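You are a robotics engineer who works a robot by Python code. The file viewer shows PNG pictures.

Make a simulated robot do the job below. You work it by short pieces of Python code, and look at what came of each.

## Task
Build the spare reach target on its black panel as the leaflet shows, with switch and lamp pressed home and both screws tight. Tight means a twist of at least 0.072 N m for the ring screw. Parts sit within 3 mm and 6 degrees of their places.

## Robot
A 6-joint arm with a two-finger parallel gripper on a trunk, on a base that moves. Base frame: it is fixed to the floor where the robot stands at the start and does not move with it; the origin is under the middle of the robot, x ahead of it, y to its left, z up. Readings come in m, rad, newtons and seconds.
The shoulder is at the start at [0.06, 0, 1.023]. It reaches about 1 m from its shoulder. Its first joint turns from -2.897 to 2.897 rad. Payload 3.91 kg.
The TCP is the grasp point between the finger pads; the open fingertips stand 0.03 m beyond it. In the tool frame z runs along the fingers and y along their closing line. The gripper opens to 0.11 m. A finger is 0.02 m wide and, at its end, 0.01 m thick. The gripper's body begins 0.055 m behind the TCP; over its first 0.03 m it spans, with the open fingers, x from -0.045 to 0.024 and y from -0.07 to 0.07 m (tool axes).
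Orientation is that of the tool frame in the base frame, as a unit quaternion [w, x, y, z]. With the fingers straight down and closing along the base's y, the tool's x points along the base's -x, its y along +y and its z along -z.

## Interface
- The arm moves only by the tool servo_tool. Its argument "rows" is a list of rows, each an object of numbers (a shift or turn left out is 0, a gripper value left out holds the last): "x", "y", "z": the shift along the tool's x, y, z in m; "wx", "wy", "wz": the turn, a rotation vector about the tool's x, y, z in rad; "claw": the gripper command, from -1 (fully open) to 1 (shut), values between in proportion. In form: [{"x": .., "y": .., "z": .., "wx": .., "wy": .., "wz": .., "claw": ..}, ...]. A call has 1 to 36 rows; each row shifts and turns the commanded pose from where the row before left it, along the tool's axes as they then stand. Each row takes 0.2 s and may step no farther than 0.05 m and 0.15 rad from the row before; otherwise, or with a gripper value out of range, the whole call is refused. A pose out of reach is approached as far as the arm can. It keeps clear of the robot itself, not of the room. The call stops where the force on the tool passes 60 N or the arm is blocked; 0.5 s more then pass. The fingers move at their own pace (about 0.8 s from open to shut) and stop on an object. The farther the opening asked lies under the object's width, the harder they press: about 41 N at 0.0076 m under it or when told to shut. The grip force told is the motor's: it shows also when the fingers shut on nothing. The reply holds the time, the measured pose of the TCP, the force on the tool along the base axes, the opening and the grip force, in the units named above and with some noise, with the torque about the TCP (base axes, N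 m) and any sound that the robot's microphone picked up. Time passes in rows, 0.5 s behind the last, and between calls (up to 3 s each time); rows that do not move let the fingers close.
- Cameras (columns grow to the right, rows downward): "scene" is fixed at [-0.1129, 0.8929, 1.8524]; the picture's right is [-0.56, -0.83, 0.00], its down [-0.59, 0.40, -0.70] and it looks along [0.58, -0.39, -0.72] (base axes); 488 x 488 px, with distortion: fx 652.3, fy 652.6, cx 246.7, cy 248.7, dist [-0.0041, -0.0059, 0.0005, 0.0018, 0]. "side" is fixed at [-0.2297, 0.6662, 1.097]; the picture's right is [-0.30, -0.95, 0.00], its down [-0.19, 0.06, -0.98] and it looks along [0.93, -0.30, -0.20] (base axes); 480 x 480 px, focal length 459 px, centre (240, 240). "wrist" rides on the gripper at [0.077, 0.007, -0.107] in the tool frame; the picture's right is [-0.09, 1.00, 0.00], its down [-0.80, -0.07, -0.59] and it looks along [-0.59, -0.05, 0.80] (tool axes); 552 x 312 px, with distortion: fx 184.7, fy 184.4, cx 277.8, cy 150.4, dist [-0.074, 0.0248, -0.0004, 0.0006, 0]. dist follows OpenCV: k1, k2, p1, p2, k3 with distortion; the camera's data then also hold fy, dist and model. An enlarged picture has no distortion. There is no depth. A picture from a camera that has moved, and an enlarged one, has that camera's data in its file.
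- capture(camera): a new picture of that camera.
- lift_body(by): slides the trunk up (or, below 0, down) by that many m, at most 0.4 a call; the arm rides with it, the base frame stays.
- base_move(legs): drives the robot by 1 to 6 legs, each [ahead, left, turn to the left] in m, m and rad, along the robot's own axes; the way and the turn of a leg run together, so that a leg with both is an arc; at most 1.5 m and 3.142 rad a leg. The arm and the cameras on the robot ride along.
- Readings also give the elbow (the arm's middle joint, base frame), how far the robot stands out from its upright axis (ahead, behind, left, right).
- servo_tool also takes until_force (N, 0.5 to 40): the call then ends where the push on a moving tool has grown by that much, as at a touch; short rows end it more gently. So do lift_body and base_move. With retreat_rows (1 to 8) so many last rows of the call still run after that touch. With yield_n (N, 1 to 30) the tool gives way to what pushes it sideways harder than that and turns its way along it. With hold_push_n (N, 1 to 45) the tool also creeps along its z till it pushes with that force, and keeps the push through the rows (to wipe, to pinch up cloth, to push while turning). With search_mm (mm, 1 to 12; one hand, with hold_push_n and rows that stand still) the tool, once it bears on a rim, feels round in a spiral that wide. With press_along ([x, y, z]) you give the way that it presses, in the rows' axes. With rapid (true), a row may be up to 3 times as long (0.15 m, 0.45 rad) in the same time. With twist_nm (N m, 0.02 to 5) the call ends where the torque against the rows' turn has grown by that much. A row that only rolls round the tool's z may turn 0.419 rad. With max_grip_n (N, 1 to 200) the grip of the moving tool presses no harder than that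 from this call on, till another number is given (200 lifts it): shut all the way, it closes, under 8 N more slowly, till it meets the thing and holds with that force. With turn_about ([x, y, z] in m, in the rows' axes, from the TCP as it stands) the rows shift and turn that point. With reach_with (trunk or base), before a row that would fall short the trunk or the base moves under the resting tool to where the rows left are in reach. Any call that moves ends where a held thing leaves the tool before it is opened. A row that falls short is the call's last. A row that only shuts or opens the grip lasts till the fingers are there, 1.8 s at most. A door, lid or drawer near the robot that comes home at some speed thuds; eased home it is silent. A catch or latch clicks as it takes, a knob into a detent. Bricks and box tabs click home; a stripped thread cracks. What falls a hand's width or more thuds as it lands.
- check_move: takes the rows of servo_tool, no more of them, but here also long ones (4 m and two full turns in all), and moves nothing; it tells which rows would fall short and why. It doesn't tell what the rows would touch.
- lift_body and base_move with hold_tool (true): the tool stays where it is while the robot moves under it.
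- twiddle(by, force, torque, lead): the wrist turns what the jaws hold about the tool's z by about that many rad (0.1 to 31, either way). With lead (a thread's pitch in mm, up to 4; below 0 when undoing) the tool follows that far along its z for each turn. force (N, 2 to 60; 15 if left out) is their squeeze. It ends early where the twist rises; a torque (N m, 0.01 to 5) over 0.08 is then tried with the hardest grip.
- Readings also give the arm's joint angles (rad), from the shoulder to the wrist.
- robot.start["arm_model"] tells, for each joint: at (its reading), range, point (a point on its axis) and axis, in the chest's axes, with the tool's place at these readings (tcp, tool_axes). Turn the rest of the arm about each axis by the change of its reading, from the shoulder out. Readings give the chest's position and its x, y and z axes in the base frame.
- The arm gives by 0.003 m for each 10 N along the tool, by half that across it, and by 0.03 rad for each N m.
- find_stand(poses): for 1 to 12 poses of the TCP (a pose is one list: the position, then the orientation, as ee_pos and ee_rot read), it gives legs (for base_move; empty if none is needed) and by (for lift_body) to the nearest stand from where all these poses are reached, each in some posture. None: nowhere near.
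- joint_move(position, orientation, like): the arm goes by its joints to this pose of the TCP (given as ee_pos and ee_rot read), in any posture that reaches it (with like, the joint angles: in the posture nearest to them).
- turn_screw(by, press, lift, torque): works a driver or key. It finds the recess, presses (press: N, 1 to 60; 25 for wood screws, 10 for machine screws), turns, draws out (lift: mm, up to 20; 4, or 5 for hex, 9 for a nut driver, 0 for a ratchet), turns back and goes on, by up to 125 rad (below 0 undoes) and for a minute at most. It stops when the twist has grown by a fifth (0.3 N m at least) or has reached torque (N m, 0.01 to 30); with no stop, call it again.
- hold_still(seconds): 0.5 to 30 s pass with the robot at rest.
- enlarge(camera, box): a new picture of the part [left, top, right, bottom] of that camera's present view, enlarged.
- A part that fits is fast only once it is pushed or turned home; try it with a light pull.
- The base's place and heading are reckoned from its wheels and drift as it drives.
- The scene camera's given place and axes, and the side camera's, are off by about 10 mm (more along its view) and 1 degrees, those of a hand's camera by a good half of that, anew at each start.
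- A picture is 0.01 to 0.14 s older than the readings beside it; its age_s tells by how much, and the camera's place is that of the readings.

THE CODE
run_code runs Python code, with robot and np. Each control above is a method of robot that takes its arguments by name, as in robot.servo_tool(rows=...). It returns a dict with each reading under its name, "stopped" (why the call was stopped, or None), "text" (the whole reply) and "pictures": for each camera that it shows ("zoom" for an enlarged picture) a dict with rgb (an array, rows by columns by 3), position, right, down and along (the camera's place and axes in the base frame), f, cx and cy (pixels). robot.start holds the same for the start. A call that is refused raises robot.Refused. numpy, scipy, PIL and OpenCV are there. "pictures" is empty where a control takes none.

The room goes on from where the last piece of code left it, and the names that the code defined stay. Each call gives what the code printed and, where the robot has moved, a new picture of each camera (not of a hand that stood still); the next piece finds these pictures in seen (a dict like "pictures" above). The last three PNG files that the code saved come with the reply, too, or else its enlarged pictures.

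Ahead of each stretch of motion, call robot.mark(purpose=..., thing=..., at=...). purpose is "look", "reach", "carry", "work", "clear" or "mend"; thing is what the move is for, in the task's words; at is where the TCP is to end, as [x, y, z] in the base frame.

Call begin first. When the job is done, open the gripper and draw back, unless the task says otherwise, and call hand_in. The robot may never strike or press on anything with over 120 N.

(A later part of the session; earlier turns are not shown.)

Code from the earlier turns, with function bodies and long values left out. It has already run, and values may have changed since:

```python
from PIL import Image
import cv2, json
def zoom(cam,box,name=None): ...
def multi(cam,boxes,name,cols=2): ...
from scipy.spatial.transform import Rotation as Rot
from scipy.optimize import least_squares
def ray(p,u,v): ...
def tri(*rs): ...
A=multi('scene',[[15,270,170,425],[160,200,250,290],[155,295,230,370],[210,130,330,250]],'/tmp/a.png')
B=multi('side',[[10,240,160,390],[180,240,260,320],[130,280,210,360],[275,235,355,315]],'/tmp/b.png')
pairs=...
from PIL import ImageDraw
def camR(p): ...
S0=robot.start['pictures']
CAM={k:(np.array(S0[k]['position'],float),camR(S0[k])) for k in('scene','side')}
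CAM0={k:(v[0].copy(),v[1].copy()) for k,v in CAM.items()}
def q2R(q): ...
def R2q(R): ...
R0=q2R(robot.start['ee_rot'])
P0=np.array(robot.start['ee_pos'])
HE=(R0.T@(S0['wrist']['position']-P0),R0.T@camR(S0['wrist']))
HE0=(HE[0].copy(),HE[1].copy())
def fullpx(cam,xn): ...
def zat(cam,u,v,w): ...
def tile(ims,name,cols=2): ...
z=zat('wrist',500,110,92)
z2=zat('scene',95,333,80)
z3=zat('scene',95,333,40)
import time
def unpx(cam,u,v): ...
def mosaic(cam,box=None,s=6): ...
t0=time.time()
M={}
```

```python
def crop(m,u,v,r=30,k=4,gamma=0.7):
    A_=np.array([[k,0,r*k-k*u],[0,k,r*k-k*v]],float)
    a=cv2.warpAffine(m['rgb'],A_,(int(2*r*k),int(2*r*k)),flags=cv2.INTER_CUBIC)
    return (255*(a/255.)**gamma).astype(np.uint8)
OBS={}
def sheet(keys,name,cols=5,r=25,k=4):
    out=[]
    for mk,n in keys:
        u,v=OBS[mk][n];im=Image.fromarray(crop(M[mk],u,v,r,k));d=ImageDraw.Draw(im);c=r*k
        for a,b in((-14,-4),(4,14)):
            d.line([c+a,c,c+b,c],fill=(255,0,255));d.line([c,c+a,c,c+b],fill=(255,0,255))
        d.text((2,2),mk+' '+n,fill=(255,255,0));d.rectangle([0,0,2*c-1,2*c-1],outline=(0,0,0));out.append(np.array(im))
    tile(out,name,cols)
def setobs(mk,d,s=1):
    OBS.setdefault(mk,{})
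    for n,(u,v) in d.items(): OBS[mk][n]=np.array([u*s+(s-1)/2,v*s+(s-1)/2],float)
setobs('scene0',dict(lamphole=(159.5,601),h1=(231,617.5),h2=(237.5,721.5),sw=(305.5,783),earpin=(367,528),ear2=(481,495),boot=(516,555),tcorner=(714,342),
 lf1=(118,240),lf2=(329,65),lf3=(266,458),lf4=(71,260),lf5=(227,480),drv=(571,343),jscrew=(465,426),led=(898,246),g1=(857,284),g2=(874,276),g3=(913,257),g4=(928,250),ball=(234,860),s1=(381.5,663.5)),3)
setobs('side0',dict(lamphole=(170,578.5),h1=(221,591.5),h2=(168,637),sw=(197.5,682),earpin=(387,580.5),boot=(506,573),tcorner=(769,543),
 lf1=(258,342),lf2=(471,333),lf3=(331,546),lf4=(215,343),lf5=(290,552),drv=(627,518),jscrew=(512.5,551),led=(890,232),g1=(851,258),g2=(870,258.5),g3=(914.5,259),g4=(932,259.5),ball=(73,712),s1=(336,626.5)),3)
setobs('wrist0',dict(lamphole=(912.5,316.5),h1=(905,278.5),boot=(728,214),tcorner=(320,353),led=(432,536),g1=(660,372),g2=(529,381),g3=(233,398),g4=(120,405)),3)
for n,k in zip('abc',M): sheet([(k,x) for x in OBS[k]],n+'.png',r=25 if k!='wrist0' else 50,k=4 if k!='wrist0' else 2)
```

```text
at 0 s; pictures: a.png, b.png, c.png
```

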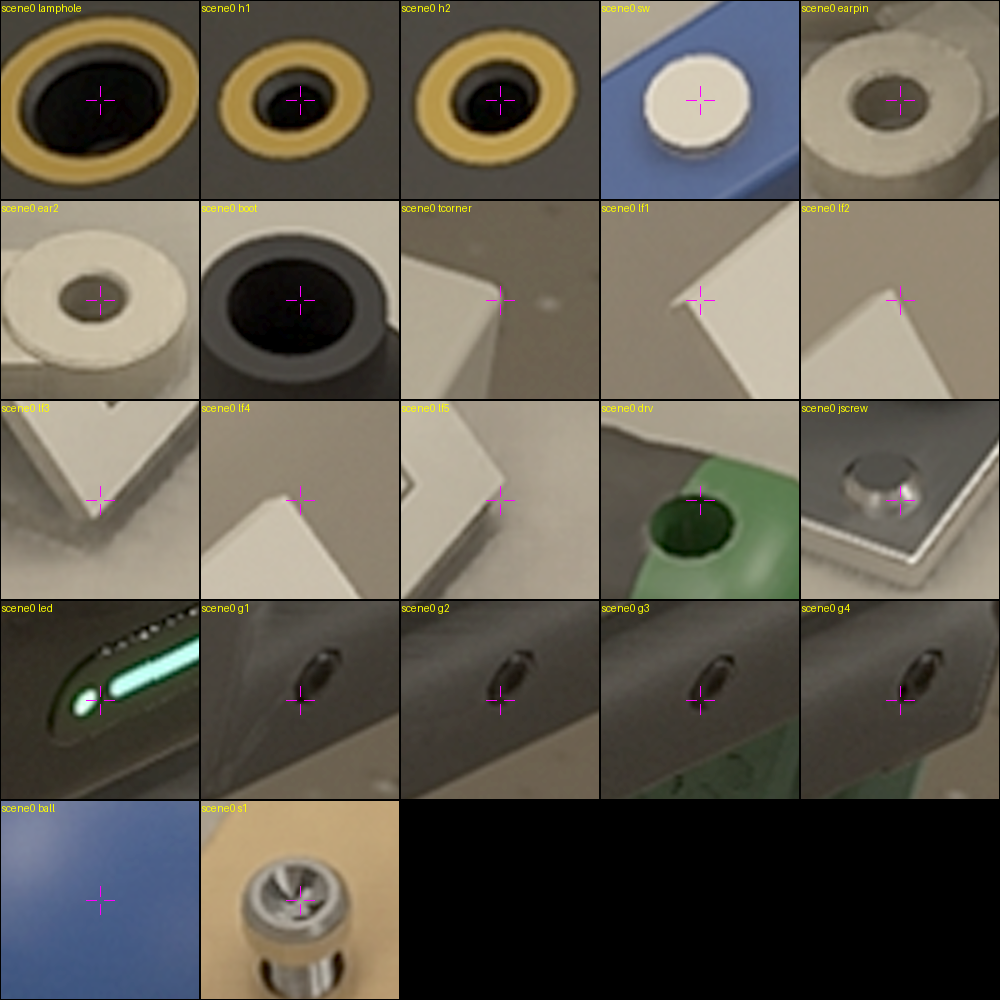

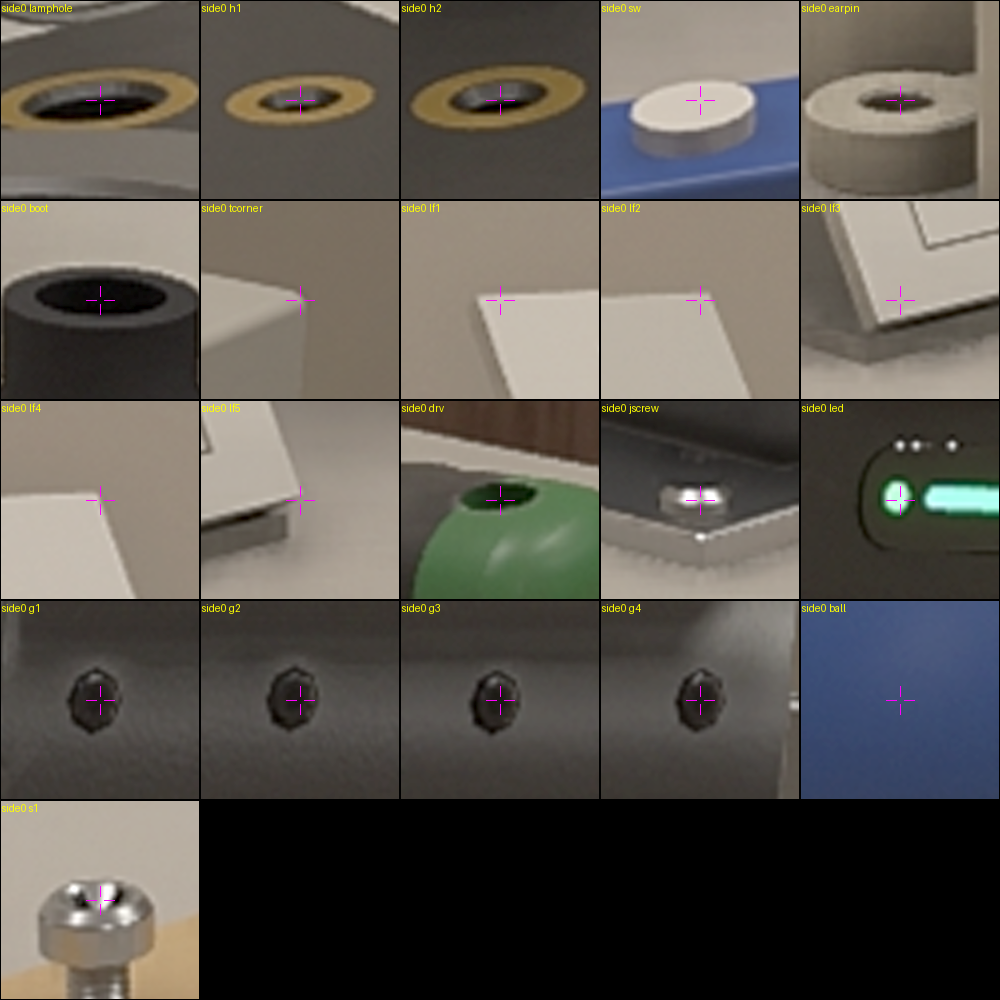

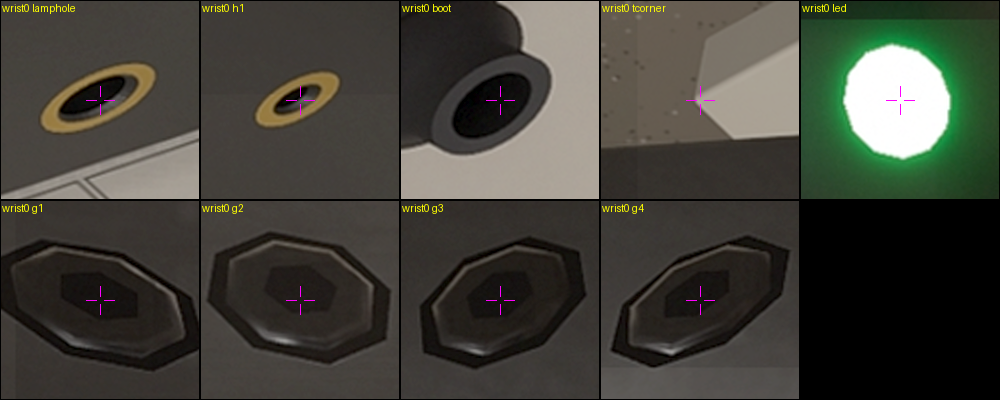

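```python
def fix(mk,d,k=4,cell=200):
    for n,(x,y) in d.items(): OBS[mk][n]=OBS[mk][n]+(np.array([x%cell,y%cell])-cell/2)/k
fix('scene0',dict(lamphole=(94,100),h1=(294,99),h2=(495,98),sw=(697,101),earpin=(890,102),ear2=(94,299),boot=(292,306),tcorner=(500,291),lf1=(682,294),lf2=(893,291),lf3=(96,516),lf4=(288,495),lf5=(505,481),drv=(693,526),jscrew=(911,560),led=(86,702),g1=(318,677),g2=(511,677),g3=(712,682),g4=(920,676),s1=(296,893)))
fix('side0',dict(lamphole=(94,100),h1=(300,100),h2=(498,97),sw=(693,106),earpin=(895,102),boot=(101,296),tcorner=(304,297),lf1=(479,296),lf2=(710,292),lf3=(877,326),lf4=(97,494),lf5=(299,495),drv=(499,495),jscrew=(700,536),led=(897,497),g1=(94,701),g2=(294,699),g3=(496,703),g4=(700,700),s1=(97,893)))
fix('wrist0',dict(lamphole=(98,98),h1=(297,99),boot=(492,104),tcorner=(694,101),led=(897,101),g1=(101,302),g2=(299,297),g3=(502,302),g4=(700,300)),k=2)
for k in('scene0','side0'): OBS[k].pop('ball')
POSE={k:(P0,R0,0) for k in M}   # tcp, R, base epoch
GP=set(['led','g1','g2','g3','g4'])
def nrm(mk,n):
    m=M[mk];u,v=OBS[mk][n];return np.array([(u-m['cx'])/m['f'],(v-m['cy'])/m['f']])
def campose(mk):
    c=M[mk]['cam']
    if c!='wrist': return CAM[c]
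    P,R,_=POSEC.get(mk,POSE[mk]);return P+R@HE[0],R@HE[1]
def mray(mk,u,v):
    m=M[mk];o,R=campose(mk);d=R@np.array([(u-m['cx'])/m['f'],(v-m['cy'])/m['f'],1]);return o,d/np.linalg.norm(d)
def proj(mk,X):
    m=M[mk];o,R=campose(mk);c=(np.asarray(X,float)-o)@R
    return np.stack([m['cx']+m['f']*c[...,0]/c[...,2],m['cy']+m['f']*c[...,1]/c[...,2]],-1)
def onz(mk,u,v,z):
    o,d=mray(mk,u,v);return o+d*(z-o[2])/d[2]
POSEC={};PT={};EPOCH=0
LEVEL=[['lamphole','h1','h2'],['lf1','lf2','lf4'],['lf3','lf5']]
def bundle(verbose=True,extra=None):
    global HE
    names=sorted({n for k in OBS for n in OBS[k] if sum(n in OBS[j] for j in OBS)>=2})
    for n in names:
        if n not in PT:
            rs=[]
            for k in OBS:
                if n in OBS[k]:
                    o,d=mray(k,*OBS[k][n])
                    if n in GP: P,R,_=POSE[k];o,d=R.T@(o-P),R.T@d
                    rs.append((o,d))
            PT[n]=tri(*rs)[0]
    idx=lambda k:k.replace('scene','').replace('side','').replace('wrist','')
    ids=sorted({idx(k) for k in OBS})
    def unpack(x):
        C={c:(CAM0[c][0]+x[6*i:6*i+3],Rot.from_rotvec(x[6*i+3:6*i+6]).as_matrix()@CAM0[c][1]) for i,c in enumerate(('scene','side'))}
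        H=(HE0[0]+x[12:15],Rot.from_rotvec(x[15:18]).as_matrix()@HE0[1])
        dr=x[18:21];pe=x[21:21+6*len(ids)].reshape(-1,6);X=dict(zip(names,x[21+6*len(ids):].reshape(-1,3)))
        PS={}
        for k in OBS:
            P,R,e=POSE[k];q=pe[ids.index(idx(k))];P=P+q[:3];R=Rot.from_rotvec(q[3:]).as_matrix()@R
            if e!=EPOCH:
                D=Rot.from_rotvec([0,0,dr[2]]).as_matrix();P=D@P+[dr[0],dr[1],0];R=D@R
            PS[k]=(P,R,e)
        return C,H,dr,pe,X,PS
    def res(x,show=False):
        C,H,dr,pe,X,PS=unpack(x);r=[]
        for k in OBS:
            P,R,_=PS[k];c=M[k]['cam'];o,Rc=C[c] if c!='wrist' else (P+R@H[0],R@H[1]);s=''
            for n in OBS[k]:
                if n not in X: continue
                W=P+R@X[n] if n in GP else X[n];q=Rc.T@(W-o)
                e=(q[:2]/q[2]-nrm(k,n))*M[k]['f'];sg=np.hypot(0.6,0.00012*M[k]['f']/q[2]);r+=list(e/sg)
                s+=' %s(%.1f,%.1f)'%(n,*e)
            if show: print(k,s)
        r+=list(x[:18]/np.array(([.008]*3+[.012]*3)*2+[.004]*3+[.008]*3));r+=list(dr/[.02,.02,.03]);r+=list((pe/([.0003]*3+[.0015]*3)).ravel())
        for g in LEVEL: r+=[(X[n][2]-X[g[0]][2])/.0003 for n in g[1:]]
        g=[X['g%d'%i] for i in(1,2,3,4)]
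        r+=[(g[0][1]+g[3][1])/.0002,(g[1][1]+g[2][1])/.0002]+[(a[j]-g[0][j])/.0001 for a in g[1:] for j in(0,2)]
        if extra: r+=extra(X)
        return np.array(r)
    x0=np.r_[np.zeros(21+6*len(ids)),np.ravel([PT[n] for n in names])]
    s=least_squares(res,x0,x_scale=.001)
    C,HE,dr,pe,X,PS=unpack(s.x);CAM.update(C);PT.update(X);POSEC.update(PS)
    sd=np.sqrt(np.diag(np.linalg.pinv(s.jac.T@s.jac)))[21+6*len(ids):].reshape(-1,3)
    print('cost',s.cost,'n',len(s.fun),len(s.x));print(s.x[:18].reshape(3,6),dr)
    if verbose:
        res(s.x,True);print(dict(zip(ids,pe)))
        for n,d in zip(names,sd): print(n,X[n],d)
bundle()
```

```text
cost 7.012847729315509 n 138 87
[[-0.0042 -0.0032 -0.0053  0.0046  0.0165 -0.0004]
 [-0.0065 -0.0004  0.0017 -0.0038  0.0071 -0.0007]
 [-0.0027 -0.0018 -0.0009  0.0063 -0.0087  0.0066]] [-0.  0. -0.]
scene0  lamphole(0.1,-0.2) h1(0.1,0.1) h2(0.1,-0.1) sw(0.1,-0.1) earpin(-0.3,0.2) boot(0.0,0.4) tcorner(0.2,-0.3) lf1(0.2,-0.2) lf2(0.2,-0.1) lf3(-0.4,0.4) lf4(-0.0,0.0) lf5(-0.3,0.0) drv(-0.1,0.0) jscrew(0.1,-0.0) led(-0.2,0.0) g1(-0.1,-0.2) g2(0.1,0.1) g3(-0.0,-0.0) g4(0.0,0.0) s1(0.2,-0.1)
side0  lamphole(-0.2,-0.0) h1(-0.2,-0.1) h2(-0.1,0.1) sw(-0.1,0.0) earpin(0.3,-0.1) boot(0.2,-0.0) tcorner(-0.0,0.2) lf1(-0.3,0.2) lf2(-0.3,0.1) lf3(0.5,-0.6) lf4(0.1,-0.1) lf5(0.3,0.3) drv(0.1,-0.0) jscrew(-0.1,0.0) led(0.2,-0.0) g1(0.1,-0.0) g2(-0.2,-0.0) g3(-0.2,-0.1) g4(-0.0,0.2) s1(-0.2,0.1)
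wrist0  lamphole(-0.0,-0.2) h1(-0.1,0.0) boot(0.1,0.4) tcorner(0.2,-0.1) led(0.0,0.1) g1(-0.1,-0.1) g2(0.2,-0.4) g3(-0.1,-0.2) g4(-0.3,0.4)
{'0': array([ 0.    ,  0.    ,  0.    , -0.0002, -0.0003, -0.0003])}
boot [0.601  0.3703 0.8174] [0.0042 0.002  0.0042]
drv [0.8651 0.1027 0.7917] [0.0055 0.0016 0.0044]
earpin [0.7617 0.4596 0.767 ] [0.0049 0.0027 0.0045]
g1 [ 0.0282  0.046  -0.0643] [0.0037 0.0003 0.0034]
g2 [ 0.0282  0.0252 -0.0643] [0.0037 0.0002 0.0034]
g3 [ 0.0282 -0.0252 -0.0643] [0.0037 0.0002 0.0034]
g4 [ 0.0282 -0.0459 -0.0642] [0.0037 0.0003 0.0034]
h1 [0.717  0.6449 0.7865] [0.0047 0.0036 0.0045]
h2 [0.5994 0.696  0.7866] [0.0043 0.0038 0.0045]
jscrew [0.833  0.2801 0.7637] [0.0053 0.002  0.0046]
lamphole [0.7779 0.6967 0.7865] [0.005  0.0039 0.0045]
led [ 0.0296  0.0065 -0.0882] [0.0037 0.0002 0.0034]
lf1 [1.0548 0.5739 1.0251] [0.0061 0.0035 0.0041]
lf2 [1.2553 0.2058 1.0251] [0.0074 0.0026 0.0041]
lf3 [0.922  0.5019 0.7653] [0.0056 0.0031 0.0047]
lf4 [1.0485 0.6282 1.0251] [0.0061 0.0038 0.0041]
lf5 [0.9188 0.5527 0.7654] [0.0056 0.0033 0.0047]
s1 [0.581  0.5463 0.7872] [0.0042 0.003  0.0044]
sw [0.508  0.6725 0.7784] [0.004  0.0036 0.0044]
tcorner [ 0.7983 -0.0805  0.7593] [0.0052 0.0016 0.0045]
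at 0 s; pictures: none, as the robot has not moved
```

```python
def view(mk,X,r=60,k=4,gamma=0.7,curves=(),pts=()):
    u,v=proj(mk,X) if len(X)==3 else X
    im=Image.fromarray(crop(M[mk],u,v,r,k,gamma));d=ImageDraw.Draw(im)
    T=lambda P:(proj(mk,np.array(P))-[u,v])*k+r*k
    for c in curves: d.line([tuple(q) for q in T(c)],fill=(255,0,255),width=1)
    for p in pts:
        a,b=T(p);d.line([a-6,b,a+6,b],fill=(0,255,255));d.line([a,b-6,a,b+6],fill=(0,255,255))
    d.text((2,2),mk,fill=(255,255,0))
    return dict(rgb=np.array(im),mk=mk,px=lambda x,y:(u+(x-r*k)/k,v+(y-r*k)/k))
vr=lambda V,x,y:mray(V['mk'],*V['px'](x,y))
vz=lambda V,x,y,z:onz(V['mk'],*V['px'](x,y),z)
def circ(c,r,z=None,n=72):
    t=np.linspace(0,2*np.pi,n+1);return np.c_[c[0]+r*np.cos(t),c[1]+r*np.sin(t),np.full(n+1,c[2] if z is None else z)]
Va=view('scene0',PT['sw']-[0,0,.009],62,4);Vb=view('side0',PT['sw']-[0,0,.009],62,4)
Vc=view('scene0',(582*3,474*3),82,3);Vd=view('side0',(608*3,576*3),82,3)
tile([Va,Vb,Vc,Vd],'a.png')
Ve=view('scene0',(190*3,670*3),150,3.3,0.5);tile([Ve],'b.png',1)
Vf=view('side0',(150*3,603*3),170,3,0.5);tile([Vf],'c.png',1)
```

```text
at 0 s; pictures: a.png, b.png, c.png
```

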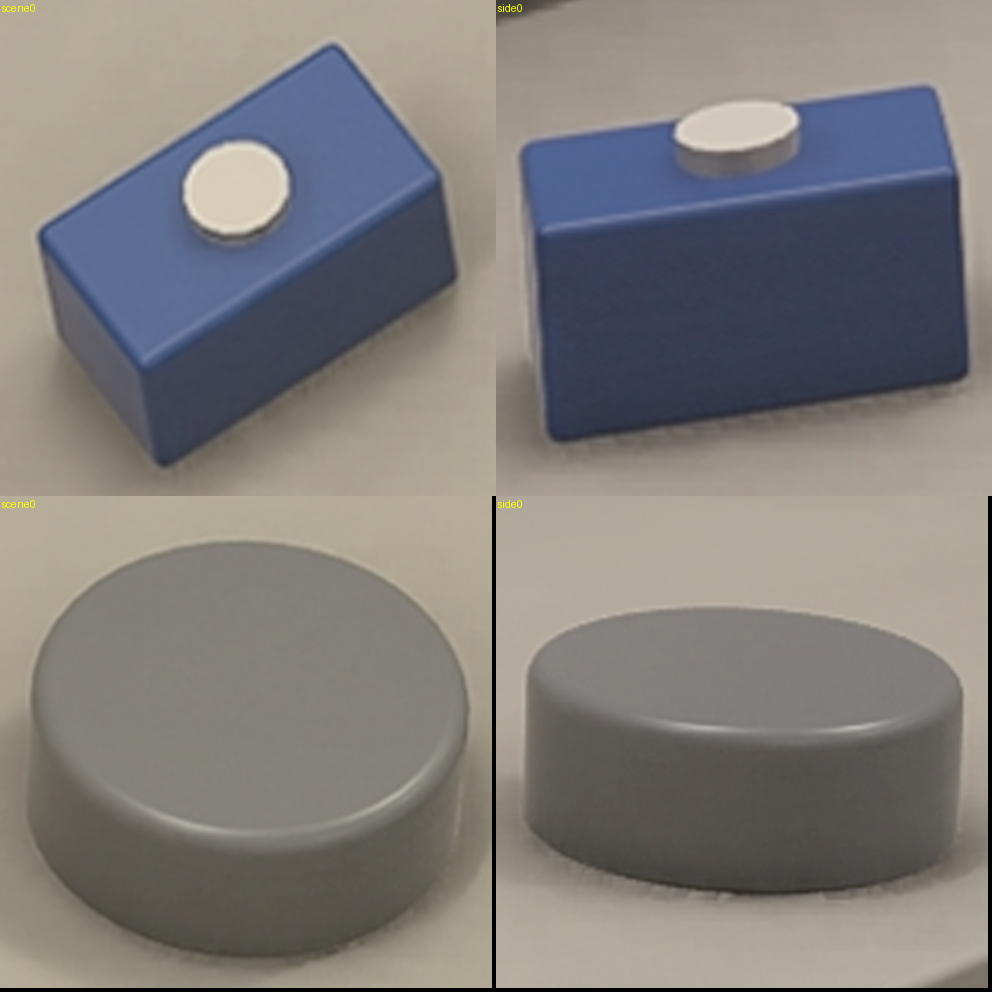

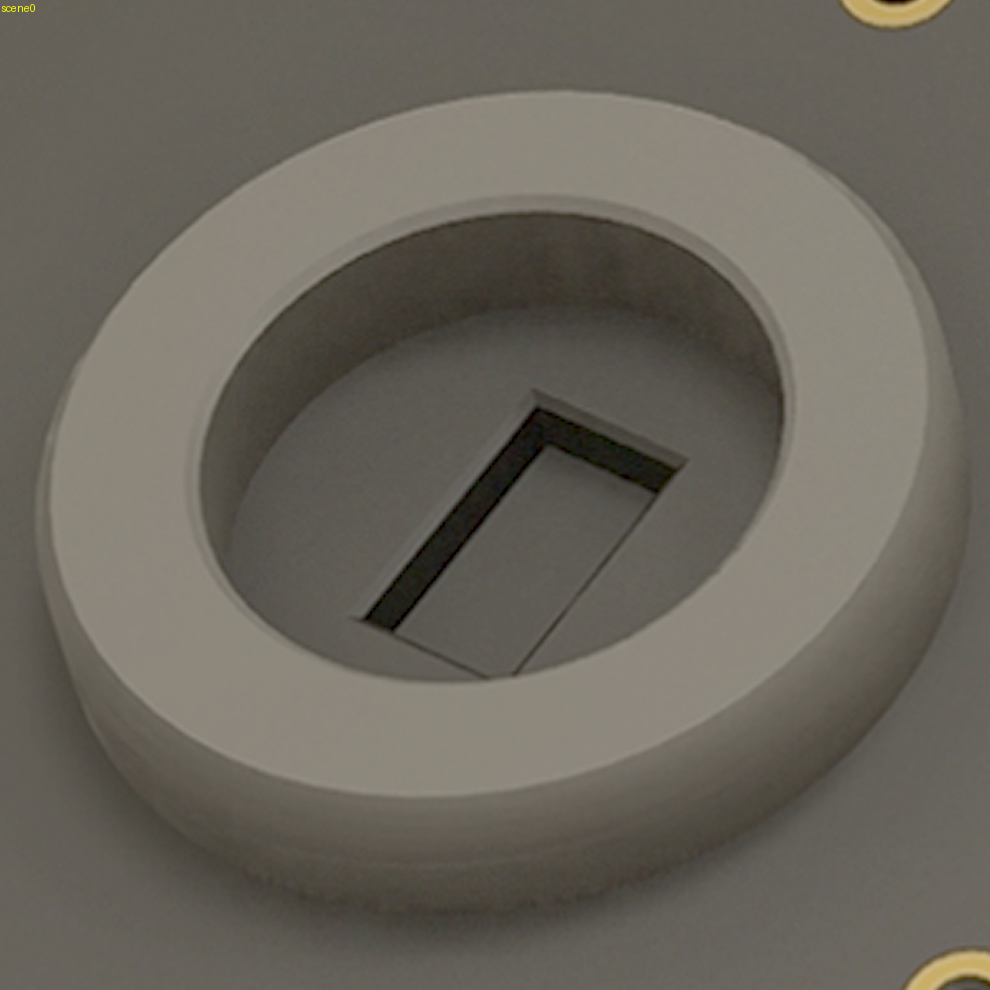

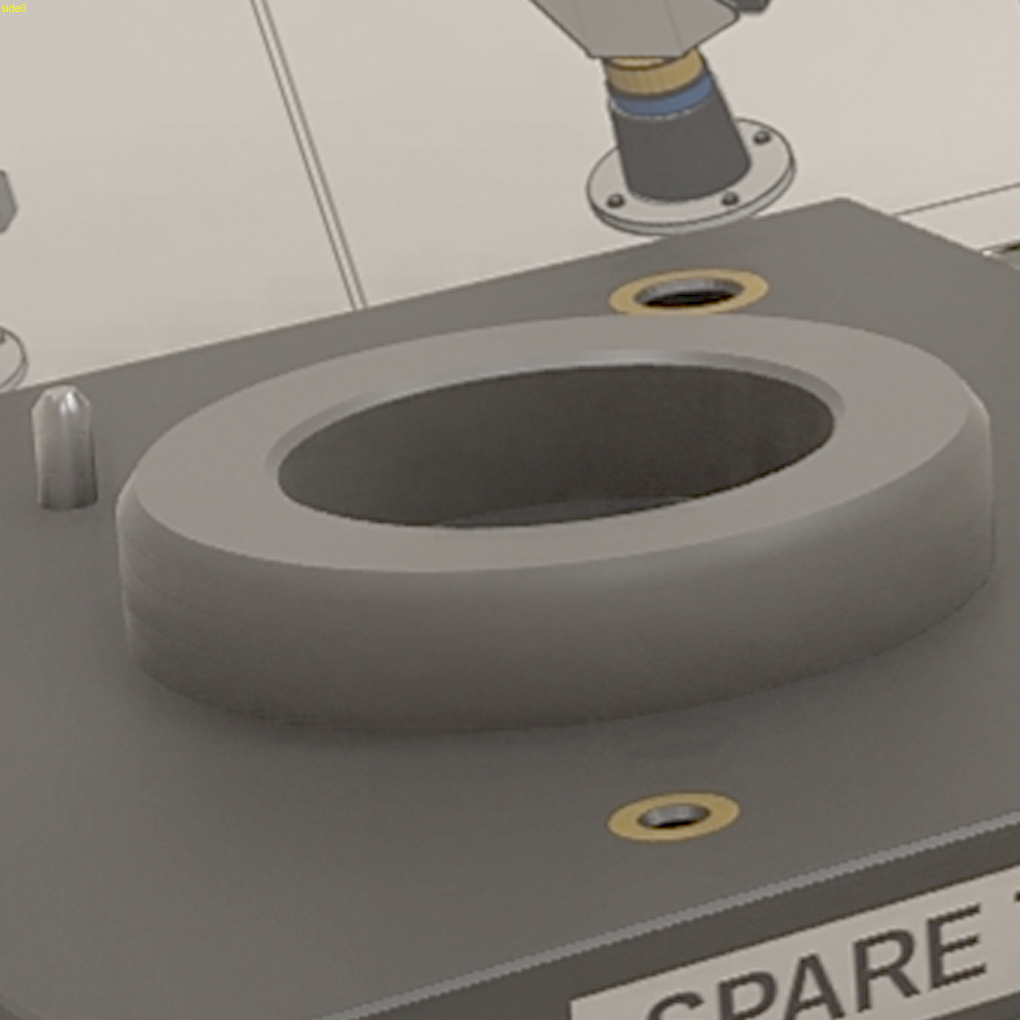

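```python
def fitcircle(views,z0,fixz=False):
    # views: list of (V,[(x,y)..]) -> centre, radius of a level circle
    rs=[vr(V,*p) for V,ps in views for p in ps]
    def f(x):
        z=z0 if fixz else x[3]
        return [np.linalg.norm((o+d*(z-o[2])/d[2])[:2]-x[:2])-x[2] for o,d in rs]
    c=np.mean([o+d*(z0-o[2])/d[2] for o,d in rs],0)
    s=least_squares(f,[c[0],c[1],.02,z0],x_scale=.001)
    return np.array([s.x[0],s.x[1],z0 if fixz else s.x[3]]),s.x[2],np.abs(s.fun).max()
ang=lambda d:np.degrees(np.arctan2(d[1],d[0]))
SV=dict(Va=Va,Vb=Vb,Vc=Vc,Vd=Vd,Ve=Ve,Vf=Vf)
G={}
def geom1():
    Va,Vb,Vc,Vd,Ve,Vf=[SV[k] for k in('Va','Vb','Vc','Vd','Ve','Vf')]
    sc=[tri(vr(Va,*a),vr(Vb,b[0]-496,b[1])) for a,b in[((36,233),(518,143)),((335,39),(935,83)),((442,173),(958,174)),((145,371),(541,233)),((163,470),(552,443)),((459,278),(970,379))]]
    for s in sc: print('sw corner',s)
    c=[s[0] for s in sc]
    print('switch L',np.linalg.norm(c[1]-c[0]),np.linalg.norm(c[2]-c[3]),'W',np.linalg.norm(c[0]-c[3]),np.linalg.norm(c[1]-c[2]),'H',c[3][2]-c[4][2],c[2][2]-c[5][2],'ang',ang(c[1]-c[0]),ang(c[2]-c[3]),ang(c[5]-c[4]),'centre',np.mean(c[:4],0),PT['sw'])
    w=fitcircle([(Ve,[(186,470),(215,380),(300,278),(420,213),(550,193),(680,223),(765,305),(796,410),(775,505),(700,593),(580,661),(440,683),(300,652),(215,570)]),(Vf,[(266,472),(330,412),(480,364),(640,350),(780,366),(846,408),(790,465),(650,512),(480,529),(330,514)])],.80)
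    print('well',w);G['well']=w[0]
    zp=PT['h1'][2]
    for z in(zp,zp+.001,zp+.002):
        k=[vz(Ve,*p,z) for p in[(532,389),(689,461),(347,618)]]
        print('pocket',z,(k[1]+k[2])/2,np.linalg.norm(k[0]-k[1]),np.linalg.norm(k[0]-k[2]),ang(k[0]-k[2]),ang(k[0]-k[1]))
    k0=vz(Ve,539,407,zp)
    print('pocket depth',[(dz,vz(Ve,547,444,zp-dz)-k0) for dz in(.004,.005,.006)])
    b=fitcircle([(Vc,[(33,700-496),(80,600-496),(160,554-496),(240,541-496),(340,557-496),(420,608-496),(467,700-496),(420,785-496),(330,835-496),(255,842-496),(150,822-496),(70,770-496)]),(Vd,[(528-496,678-496),(600-496,621-496),(720-496,606-496),(850-496,623-496),(961-496,692-496),(880-496,731-496),(770-496,738-496),(620-496,722-496)])],.78)
    print('button',b,'bottom',fitcircle([(Vc,[(40,855-496),(120,925-496),(250,957-496),(370,932-496),(445,870-496)]),(Vd,[(540-496,838-496),(620-496,877-496),(770-496,892-496),(900-496,877-496),(955-496,847-496)])],.76));G['button']=b[0]
    print('boss',[ (round(ang(p-w[0])),round(np.linalg.norm((p-w[0])[:2]),4)) for p in [vz(Ve,*q,w[0][2]) for q in[(52,490),(150,262),(350,130),(560,90),(800,160),(927,390),(850,590),(650,750),(420,797),(150,700)]]])
geom1()
zt=0.7605
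e1,e2=onz('scene0',714*3,341*3,zt),onz('scene0',331*3,975*3,zt);print(e1,e2,ang(e1-e2))
Vg=view('scene0',(417*3,492*3),235,2.1,0.8);Vh=view('side0',(440*3,562*3),200,2.5,0.8)
tile([Vg],'a.png',1);tile([Vh],'b.png',1)
Vi=view('scene0',(121*3,665*3),40,4);Vj=view('side0',(100*3,595*3),40,4)
Vk=view('scene0',(404*3,631*3),40,4);Vl=view('side0',(374*3,616*3),40,4)
Vm=view('scene0',(382*3,667*3),40,4);Vn=view('side0',(336*3,632*3),40,4)
Vo=view('scene0',(358*3,701*3),40,4);Vp=view('side0',(295*3,646*3),40,4)
tile([Vi,Vk,Vm,Vo,Vj,Vl,Vn,Vp],'c.png',4)
```

```text
sw corner (array([0.5144, 0.6869, 0.7763]), [0.0, 0.0])
sw corner (array([0.5168, 0.6592, 0.7761]), [0.0, 0.0])
sw corner (array([0.5018, 0.6581, 0.7757]), [0.0001, 0.0001])
sw corner (array([0.4991, 0.6855, 0.7762]), [0.0001, 0.0001])
sw corner (array([0.4994, 0.6856, 0.7607]), [0.0, 0.0])
sw corner (array([0.5015, 0.6582, 0.7607]), [0.0001, 0.0001])
switch L 0.027778644443075033 0.027525396243501858 W 0.015382361733883475 0.015047814616905958 H 0.015452461846344079 0.015073753326166006 ang -85.06986856766815 -84.36265797099598 -85.71945545668315 centre [0.508  0.6724 0.7761] [0.508  0.6725 0.7784]
well (array([0.6743, 0.7076, 0.8033]), np.float64(0.02966945636284298), np.float64(0.0007006490334265994))
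pocket 0.7865129244960596 [0.6741 0.708  0.7865] 0.019279667836334904 0.0313071034317075 -60.588519643326414 28.589668016652553
pocket 0.7875129244960596 [0.6734 0.7082 0.7875] 0.019261489571565316 0.03127758483106661 -60.58851964332663 28.589668016652674
pocket 0.7885129244960596 [0.6726 0.7084 0.7885] 0.01924331130679567 0.031248066230425833 -60.588519643326485 28.589668016652503
pocket depth [(0.004, array([-0.0016,  0.0006, -0.004 ])), (0.005, array([-0.0009,  0.0004, -0.005 ])), (0.006, array([-0.0001,  0.0002, -0.006 ]))]
button (array([0.6925, 0.2129, 0.7811]), np.float64(0.027498588301223353), np.float64(0.0017808611994886321)) bottom (array([0.6928, 0.2125, 0.7607]), np.float64(0.027960426087658512), np.float64(0.0007541414968629014))
boss [(65, np.float64(0.043)), (27, np.float64(0.0433)), (-6, np.float64(0.043)), (-34, np.float64(0.0429)), (-71, np.float64(0.0426)), (-116, np.float64(0.0424)), (-150, np.float64(0.042)), (175, np.float64(0.0428)), (145, np.float64(0.0428)), (104, np.float64(0.0424))]
[ 0.7983 -0.0796  0.7605] [0.3426 0.7398 0.7605] -60.920493296926935
at 0 s; pictures: a.png, b.png, c.png
```

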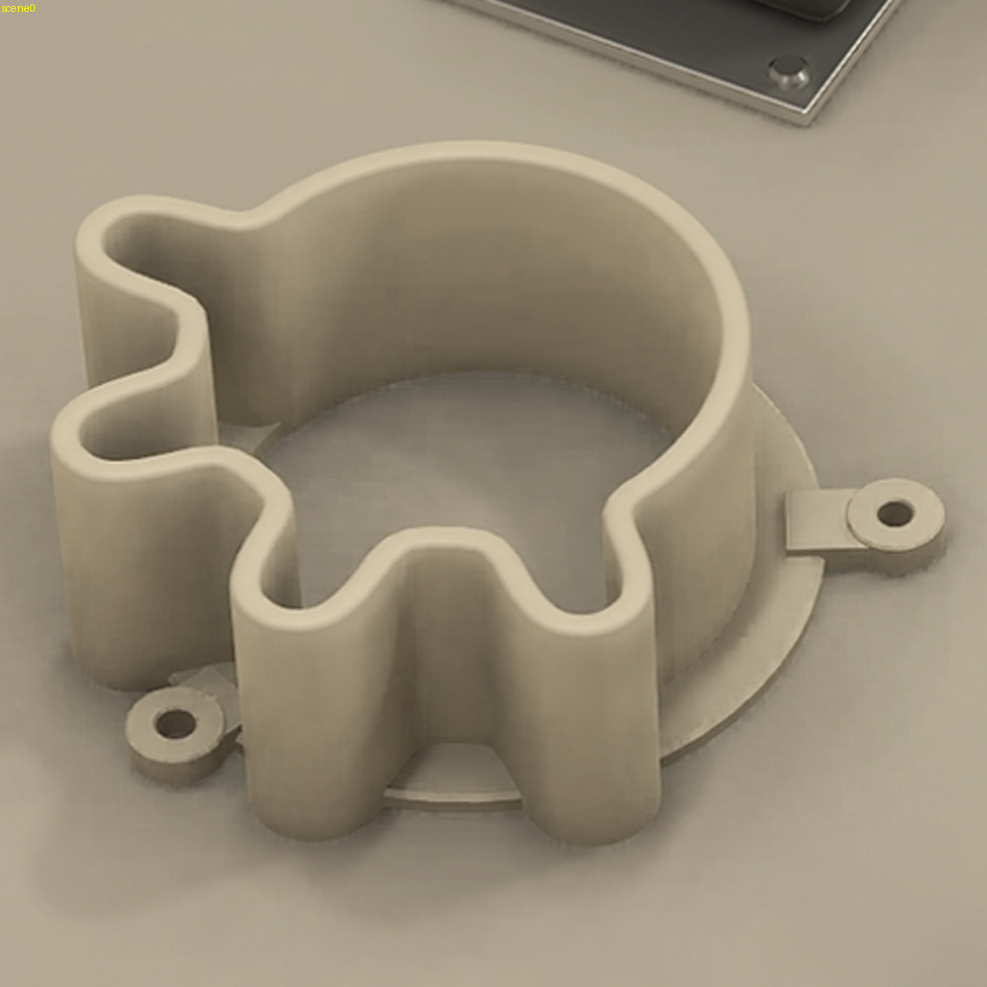

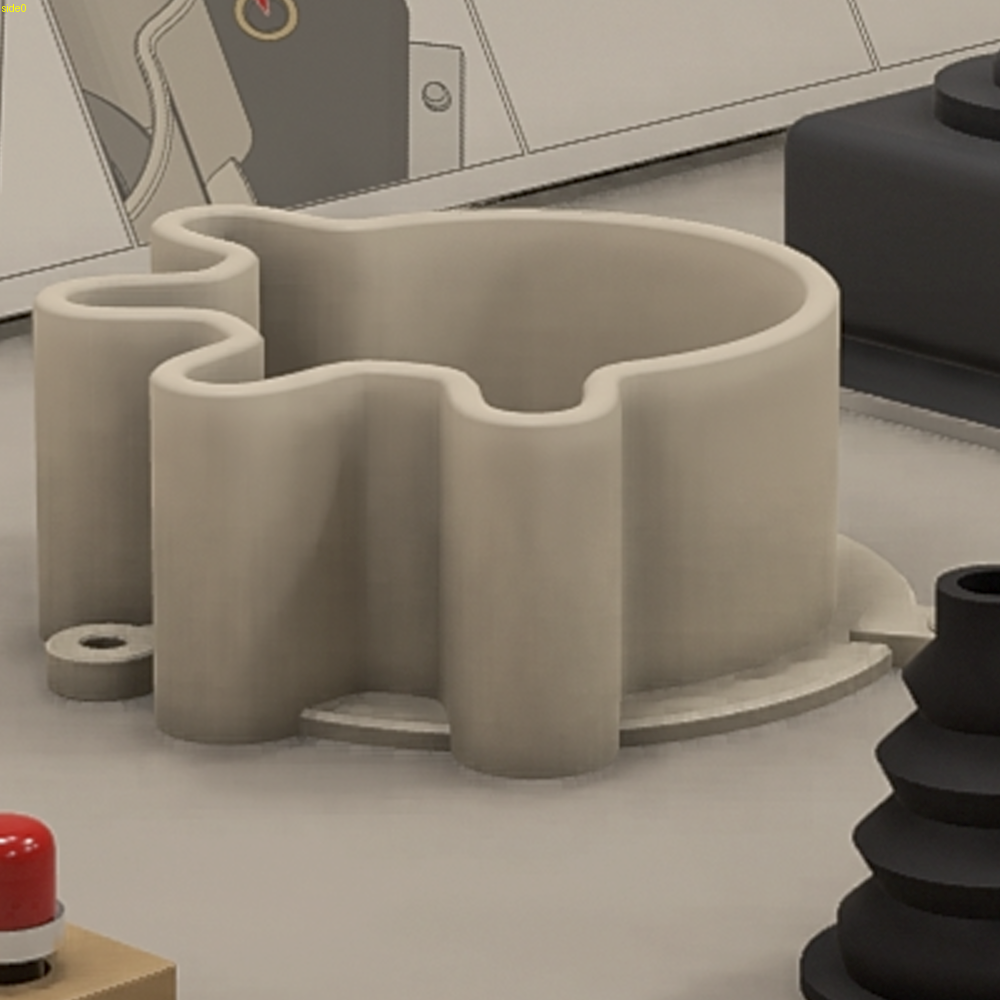

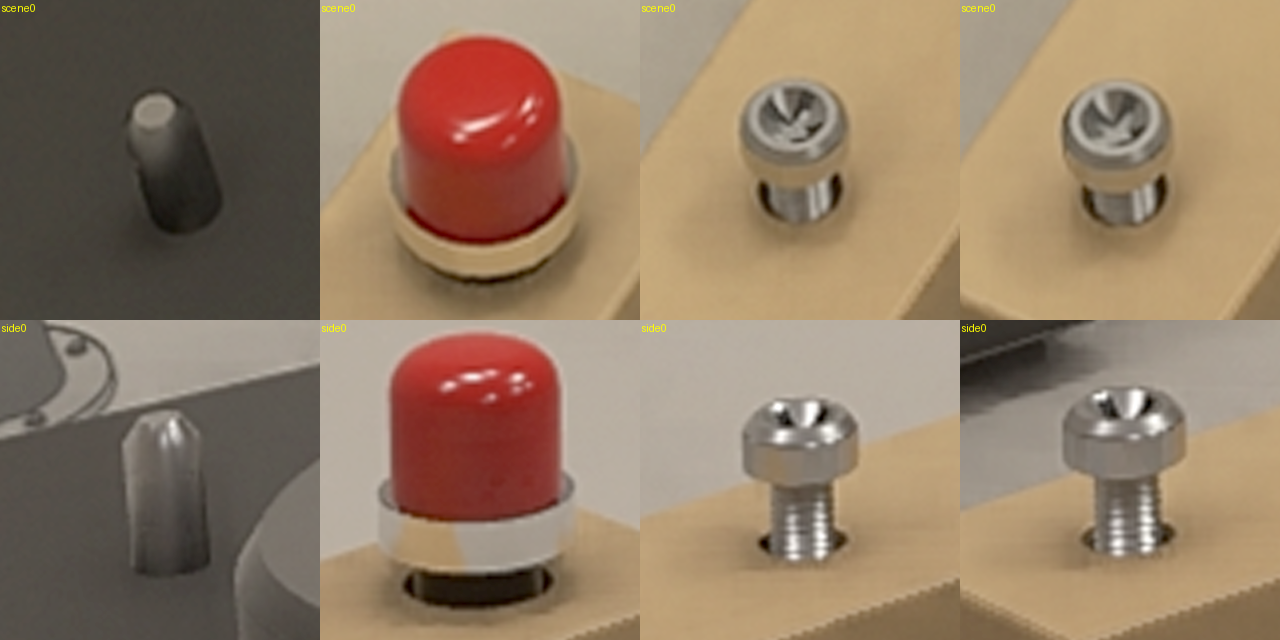

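```python
SV.update(Vg=Vg,Vh=Vh,Vi=Vi,Vj=Vj,Vk=Vk,Vl=Vl,Vm=Vm,Vn=Vn,Vo=Vo,Vp=Vp)
OBS['scene0']['pin']=np.array(Vi['px'](152,111));OBS['side0']['pin']=np.array(Vj['px'](161,415-320))
OBS['scene0']['s2']=np.array(Vo['px'](1116-960,118));OBS['side0']['s2']=np.array(Vp['px'](1123-960,403-320))
def geom2():
    Vg,Vh,Vi,Vj,Vk,Vl,Vm,Vn,Vo,Vp=[SV['V'+k] for k in 'ghijklmnop']
    r=fitcircle([(Vg,[(300,193),(380,159),(470,149),(570,162),(660,207),(720,280),(738,350),(715,420),(670,470)]),(Vh,[(400,221),(520,216),(640,222),(760,248),(822,292),(780,332),(680,360)])],.81)
    print('ring top mid wall',r);c=r[0];G['ring']=c
    ep=PT['earpin'];e2=onz('scene0',*OBS['scene0']['ear2'],ep[2]);G['ear2']=e2
    for n,p in(('earpin',ep),('ear2',e2)): print(n,p,np.linalg.norm((p-c)[:2]),ang(p-c))
    print('ear dist',np.linalg.norm(ep-e2),ang(e2-ep))
    for n in('pin','h2','h1','lamphole'): print(n,PT[n],np.linalg.norm((PT[n]-G['well'])[:2]),ang(PT[n]-G['well']))
    print('pin-h2',np.linalg.norm((PT['pin']-PT['h2'])[:2]),ang(PT['h2']-PT['pin']))
    print('wall',[np.linalg.norm((vz(Vg,*p,c[2]-.001)-c)[:2]) for p in[(723,345),(752,345)]])
    print('lobes',[(round(ang(p-c)),round(np.linalg.norm((p-c)[:2]),4)) for p in[vz(Vg,*q,c[2]) for q in[(88,215),(55,450),(270,628),(610,632)]]])
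    print('ear holes',np.linalg.norm(vz(Vg,155,723,ep[2])-vz(Vg,196,723,ep[2])),np.linalg.norm(vz(Vg,878,513,ep[2])-vz(Vg,914,513,ep[2])),'ear outer',np.linalg.norm(vz(Vg,848,513,ep[2])-vz(Vg,944,513,ep[2])))
    print('pin dia',np.linalg.norm(vz(Vj,130,560-320,PT['h1'][2])-vz(Vj,209,560-320,PT['h1'][2])))
    print('lamp top',tri(vr(Vk,479-320,88),vr(Vl,475-320,350-320)),'collar top',tri(vr(Vk,485-320,182),vr(Vl,477-320,492-320)))
    G['lampcollar']=tri(vr(Vk,485-320,182),vr(Vl,477-320,492-320))[0]
    def zon(V,x,y,X):
        o,d=vr(V,x,y);t=np.dot((X-o)[:2],d[:2])/np.dot(d[:2],d[:2]);return o+d*t
    L=G['lampcollar']
    print('lamp z: top,collar bottom,wood',[zon(Vl,477-320,y-320,L)[2] for y in(350,540,584)],'dia',[np.linalg.norm(zon(Vl,a-320,y-320,L)-zon(Vl,b-320,y-320,L)) for a,b,y in((391,561,440),(379,575,500),(413,545,580))])
    for V,n,x0,ys,ds in((Vn,'s1',640,(412,436,466,543),((742,859,450),(770,836,500))),(Vp,'s2',960,(403,428,460,538),((1063,1186,440),(1094,1161,500)))):
        print(n,PT[n],[zon(V,162,y-320,PT[n])[2] for y in ys],[np.linalg.norm(zon(V,a-x0,y-320,PT[n])-zon(V,b-x0,y-320,PT[n])) for a,b,y in ds])
bundle(False);geom2()
U=np.array([np.cos(np.radians(29.1)),np.sin(np.radians(29.1)),0]);Vv=np.array([-U[1],U[0],0])
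for n,p in list(PT.items())+list(G.items()):
    if n not in GP: print(n,round(p@U,3),round(p@Vv,3),end=' | ')
def Rdown(h):
    h=np.radians(h);x=np.array([np.cos(h),np.sin(h),0]);z=np.array([0,0,-1.]);return np.c_[x,np.cross(z,x),z]
ps=[list(map(float,p+[0,0,.03]))+R2q(Rdown(h)) for p,h in((PT['sw'],275),(G['well'],299),(G['button'],209),(G['ring'],209),(PT['lamphole'],209),(PT['s1'],209))]
print(robot.find_stand(poses=ps)['text'])
```

```text
cost 7.538143921455752 n 146 93
[[-0.0042 -0.0032 -0.0053  0.0046  0.0164 -0.0003]
 [-0.0065 -0.0004  0.0017 -0.0038  0.0071 -0.0006]
 [-0.0027 -0.0018 -0.0009  0.0064 -0.0088  0.0066]] [ 0. -0. -0.]
ring top mid wall (array([0.7734, 0.3909, 0.8145]), np.float64(0.048216865293232124), np.float64(0.0011737523982525283))
earpin [0.7618 0.4596 0.767 ] 0.06972320429214056 99.56320544427209
ear2 [0.7333 0.3258 0.767 ] 0.07646412910150682 -121.66218865946645
ear dist 0.1368492239620231 -102.0431217411221
pin [0.7191 0.7619 0.7995] 0.07032964569338178 50.516976799767164
h2 [0.5995 0.696  0.7865] 0.07571136051165182 -171.14342384356374
h1 [0.7171 0.6449 0.7865] 0.07593084932608378 -55.71376787026774
lamphole [0.778  0.6967 0.7865] 0.10426058116091401 -6.021629913556753
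pin-h2 0.13650894331109478 -151.1164865270603
wall [np.float64(0.046104118362709154), np.float64(0.05121810884374365)]
lobes [(31, np.float64(0.075)), (77, np.float64(0.0745)), (123, np.float64(0.0748)), (168, np.float64(0.075))]
ear holes 0.007228563004075095 0.006507958040962074 ear outer 0.017354554803482917
pin dia 0.006601867131604558
lamp top (array([0.6033, 0.5061, 0.7964]), [0.0001, 0.0001]) collar top (array([0.6026, 0.5064, 0.7844]), [0.0002, 0.0002])
lamp z: top,collar bottom,wood [np.float64(0.7966218409750532), np.float64(0.7804022895607307), np.float64(0.7766291282535165)] dia [np.float64(0.013692331137557353), np.float64(0.015805070120294744), np.float64(0.010661937770942626)]
s1 [0.5811 0.5462 0.7872] [np.float64(0.7871446341796824), np.float64(0.7851629225889692), np.float64(0.7826832138070619), np.float64(0.7763055286941927)] [np.float64(0.009050262252147527), np.float64(0.005110787825610974)]
s2 [0.5589 0.5865 0.787 ] [np.float64(0.787042014608272), np.float64(0.785052214096029), np.float64(0.7825025198130965), np.float64(0.7762746738924015)] [np.float64(0.00908809744774312), np.float64(0.004957006888310083)]
boot 0.705 0.031 | drv 0.806 -0.331 | earpin 0.889 0.031 | h1 0.94 0.215 | h2 0.862 0.317 | jscrew 0.864 -0.16 | lamphole 1.019 0.23 | lf1 1.201 -0.012 | lf2 1.197 -0.431 | lf3 1.05 -0.01 | lf4 1.222 0.039 | lf5 1.072 0.036 | s1 0.773 0.195 | sw 0.771 0.34 | tcorner 0.658 -0.459 | pin 0.999 0.316 | s2 0.774 0.241 | well 0.933 0.29 | button 0.709 -0.151 | ring 0.866 -0.035 | ear2 0.799 -0.072 | lampcollar 0.773 0.149 | legs: [[0.3, 0.225, 0.0]]
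by: 0.0
at 0 s; pictures: scene, wrist, side
```

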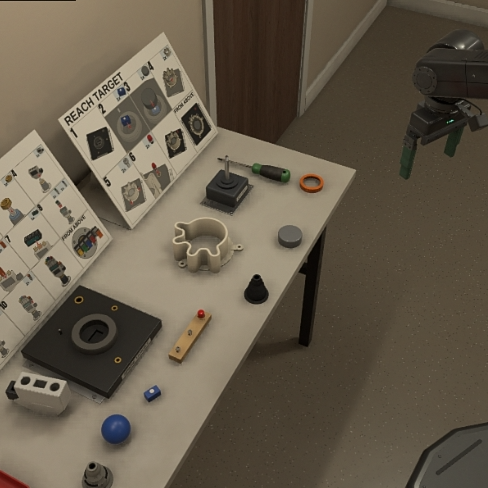

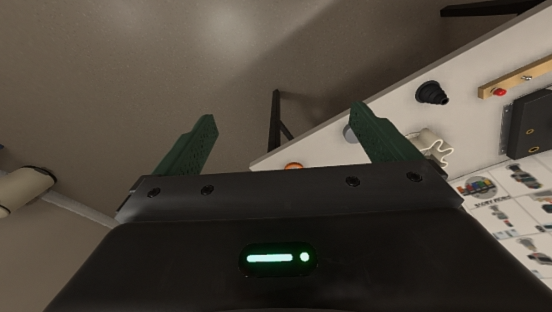

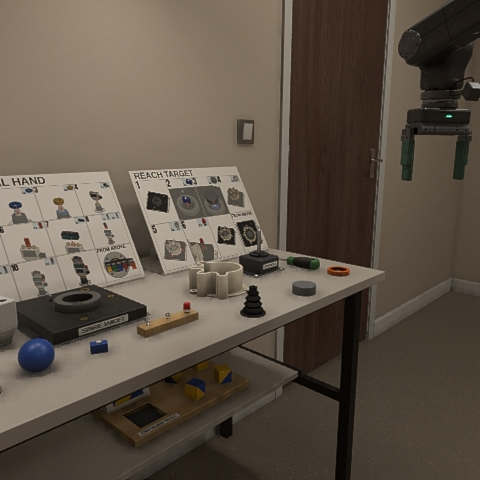

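```python
tgt=0.305*U+0.11*Vv;th=np.radians(29.1)+0.003
d=tgt[:2]-np.array([-0.0001,0.0041])
Vm_=np.array([[np.sin(th),-(1-np.cos(th))],[1-np.cos(th),np.sin(th)]])/th
a,l=np.linalg.solve(Vm_,d);print(tgt,a,l,th)
robot.mark(purpose='reach',thing='switch',at=[float(x) for x in tgt+0.508*U+0.036*Vv+[0,0,1.063]])
r=robot.base_move(legs=[[float(a),float(l),float(th)]]);print(r['text']);last=r
```

```text
[0.213  0.2444 0.    ] 0.26984377212307953 0.1806602658251412 0.5108908123303499
t: 2.5
ee_pos: [0.6472, 0.5155, 1.0619]
ee_rot: [0.0, -0.247, 0.969, 0.001]
ft_force: [1.0, 0.2, -0.4]
ft_torque: [-0.04, 0.0, 0.01]
opening: 0.1098
grasp_force: 0.0
joint angles: [-0.234, 0.405, 0.0, 1.517, 0.0, 1.222, 0.234]
elbow: [0.3652, 0.3493, 1.4385]
trunk travel left (down, up): [-0.438, 0.102]
robot x, y, heading: [0.2201, 0.2342, 0.502]
stands out: [0.553, 0.28, 0.28, 0.28]
chest position: [0.2224, 0.2375, 1.023]
chest axes: [[0.8781, 0.4786, -0.001], [-0.4786, 0.8781, -0.0003], [0.0007, 0.0007, 1.0]]
at 2 s; pictures: scene, wrist, side
```

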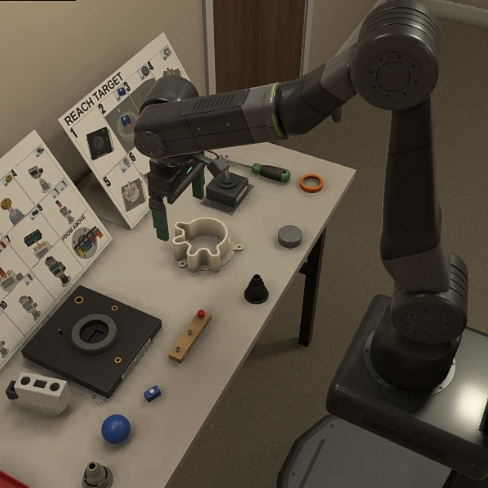

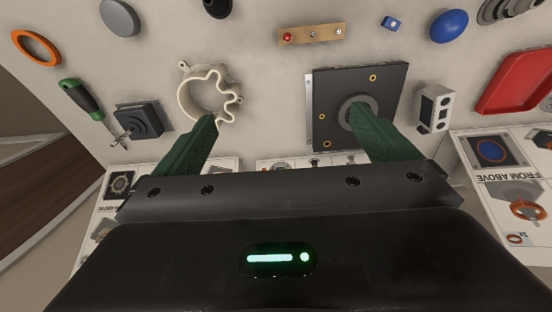

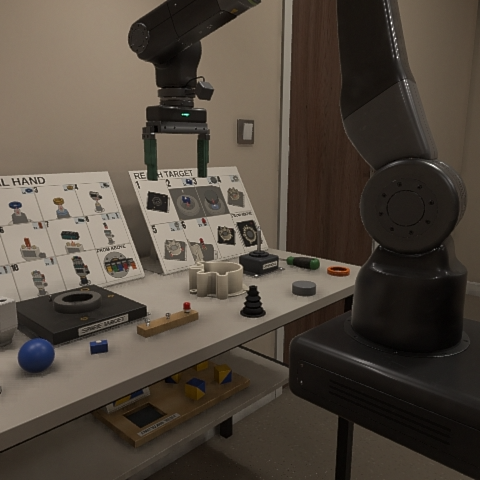

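```python
def toolpose():
    p=robot.capture(camera='wrist')['pictures']['wrist']
    R=camR(p)@HE0[1].T;return np.array(p['position'])-R@HE0[0],R
P,R=toolpose();print(P,R2q(R),toolpose()[0])
def boxaround(cam,Xs,pad=10,pose=None):
    if cam=='wrist': P,R=pose;o,Rc=P+R@HE[0],R@HE[1]
    else: o,Rc=CAM[cam]
    c=(np.array(Xs)-o)@Rc;q=np.array([fullpx(cam,a[:2]/a[2]) for a in c])
    return [q[:,0].min()-pad,q[:,1].min()-pad,q[:,0].max()+pad,q[:,1].max()+pad]
def snap(i,wbox=(190,30,366,180),extra=(),cams=('scene','side','wrist')):
    P,R=toolpose()
    Xs=[P+R@np.array([x,y,z]) for x in(-.04,.04) for y in(-.07,.07) for z in(-.1,.06)]+list(extra)
    for c in cams:
        k=c+str(i);M[k]=mosaic(c,list(wbox) if c=='wrist' else boxaround(c,Xs,4));POSE[k]=(P,R,1)
    return P,R
def guess(mk,names):
    P,R,_=POSE[mk];OBS.setdefault(mk,{})
    for n in names: OBS[mk][n]=proj(mk,P+R@PT[n] if n in GP else PT[n])
snap(1,wbox=(40,0,480,180))
guess('side1',['led','g1','g2','g3','g4']);guess('scene1',['led','g1','g2','g3','g4'])
PT['ear2']=G['ear2']
guess('wrist1',['lamphole','h1','h2','sw','s1','s2','earpin','ear2','drv','jscrew'])
sheet([('wrist1',x) for x in OBS['wrist1']],'a.png',r=50,k=2)
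Va=view('scene1',P+[0,0,.03],250,2);Vb=view('side1',P+[0,0,.03],250,2)
tile([Va],'b.png',1);tile([Vb],'c.png',1)
```

```text
[0.6488 0.5163 1.0625] [-0.00038193451108184466, -0.24694144295544054, 0.9690302350847333, 0.0004258740900852028] [0.6488 0.5163 1.0625]
at 2 s; pictures: a.png, b.png, c.png
```

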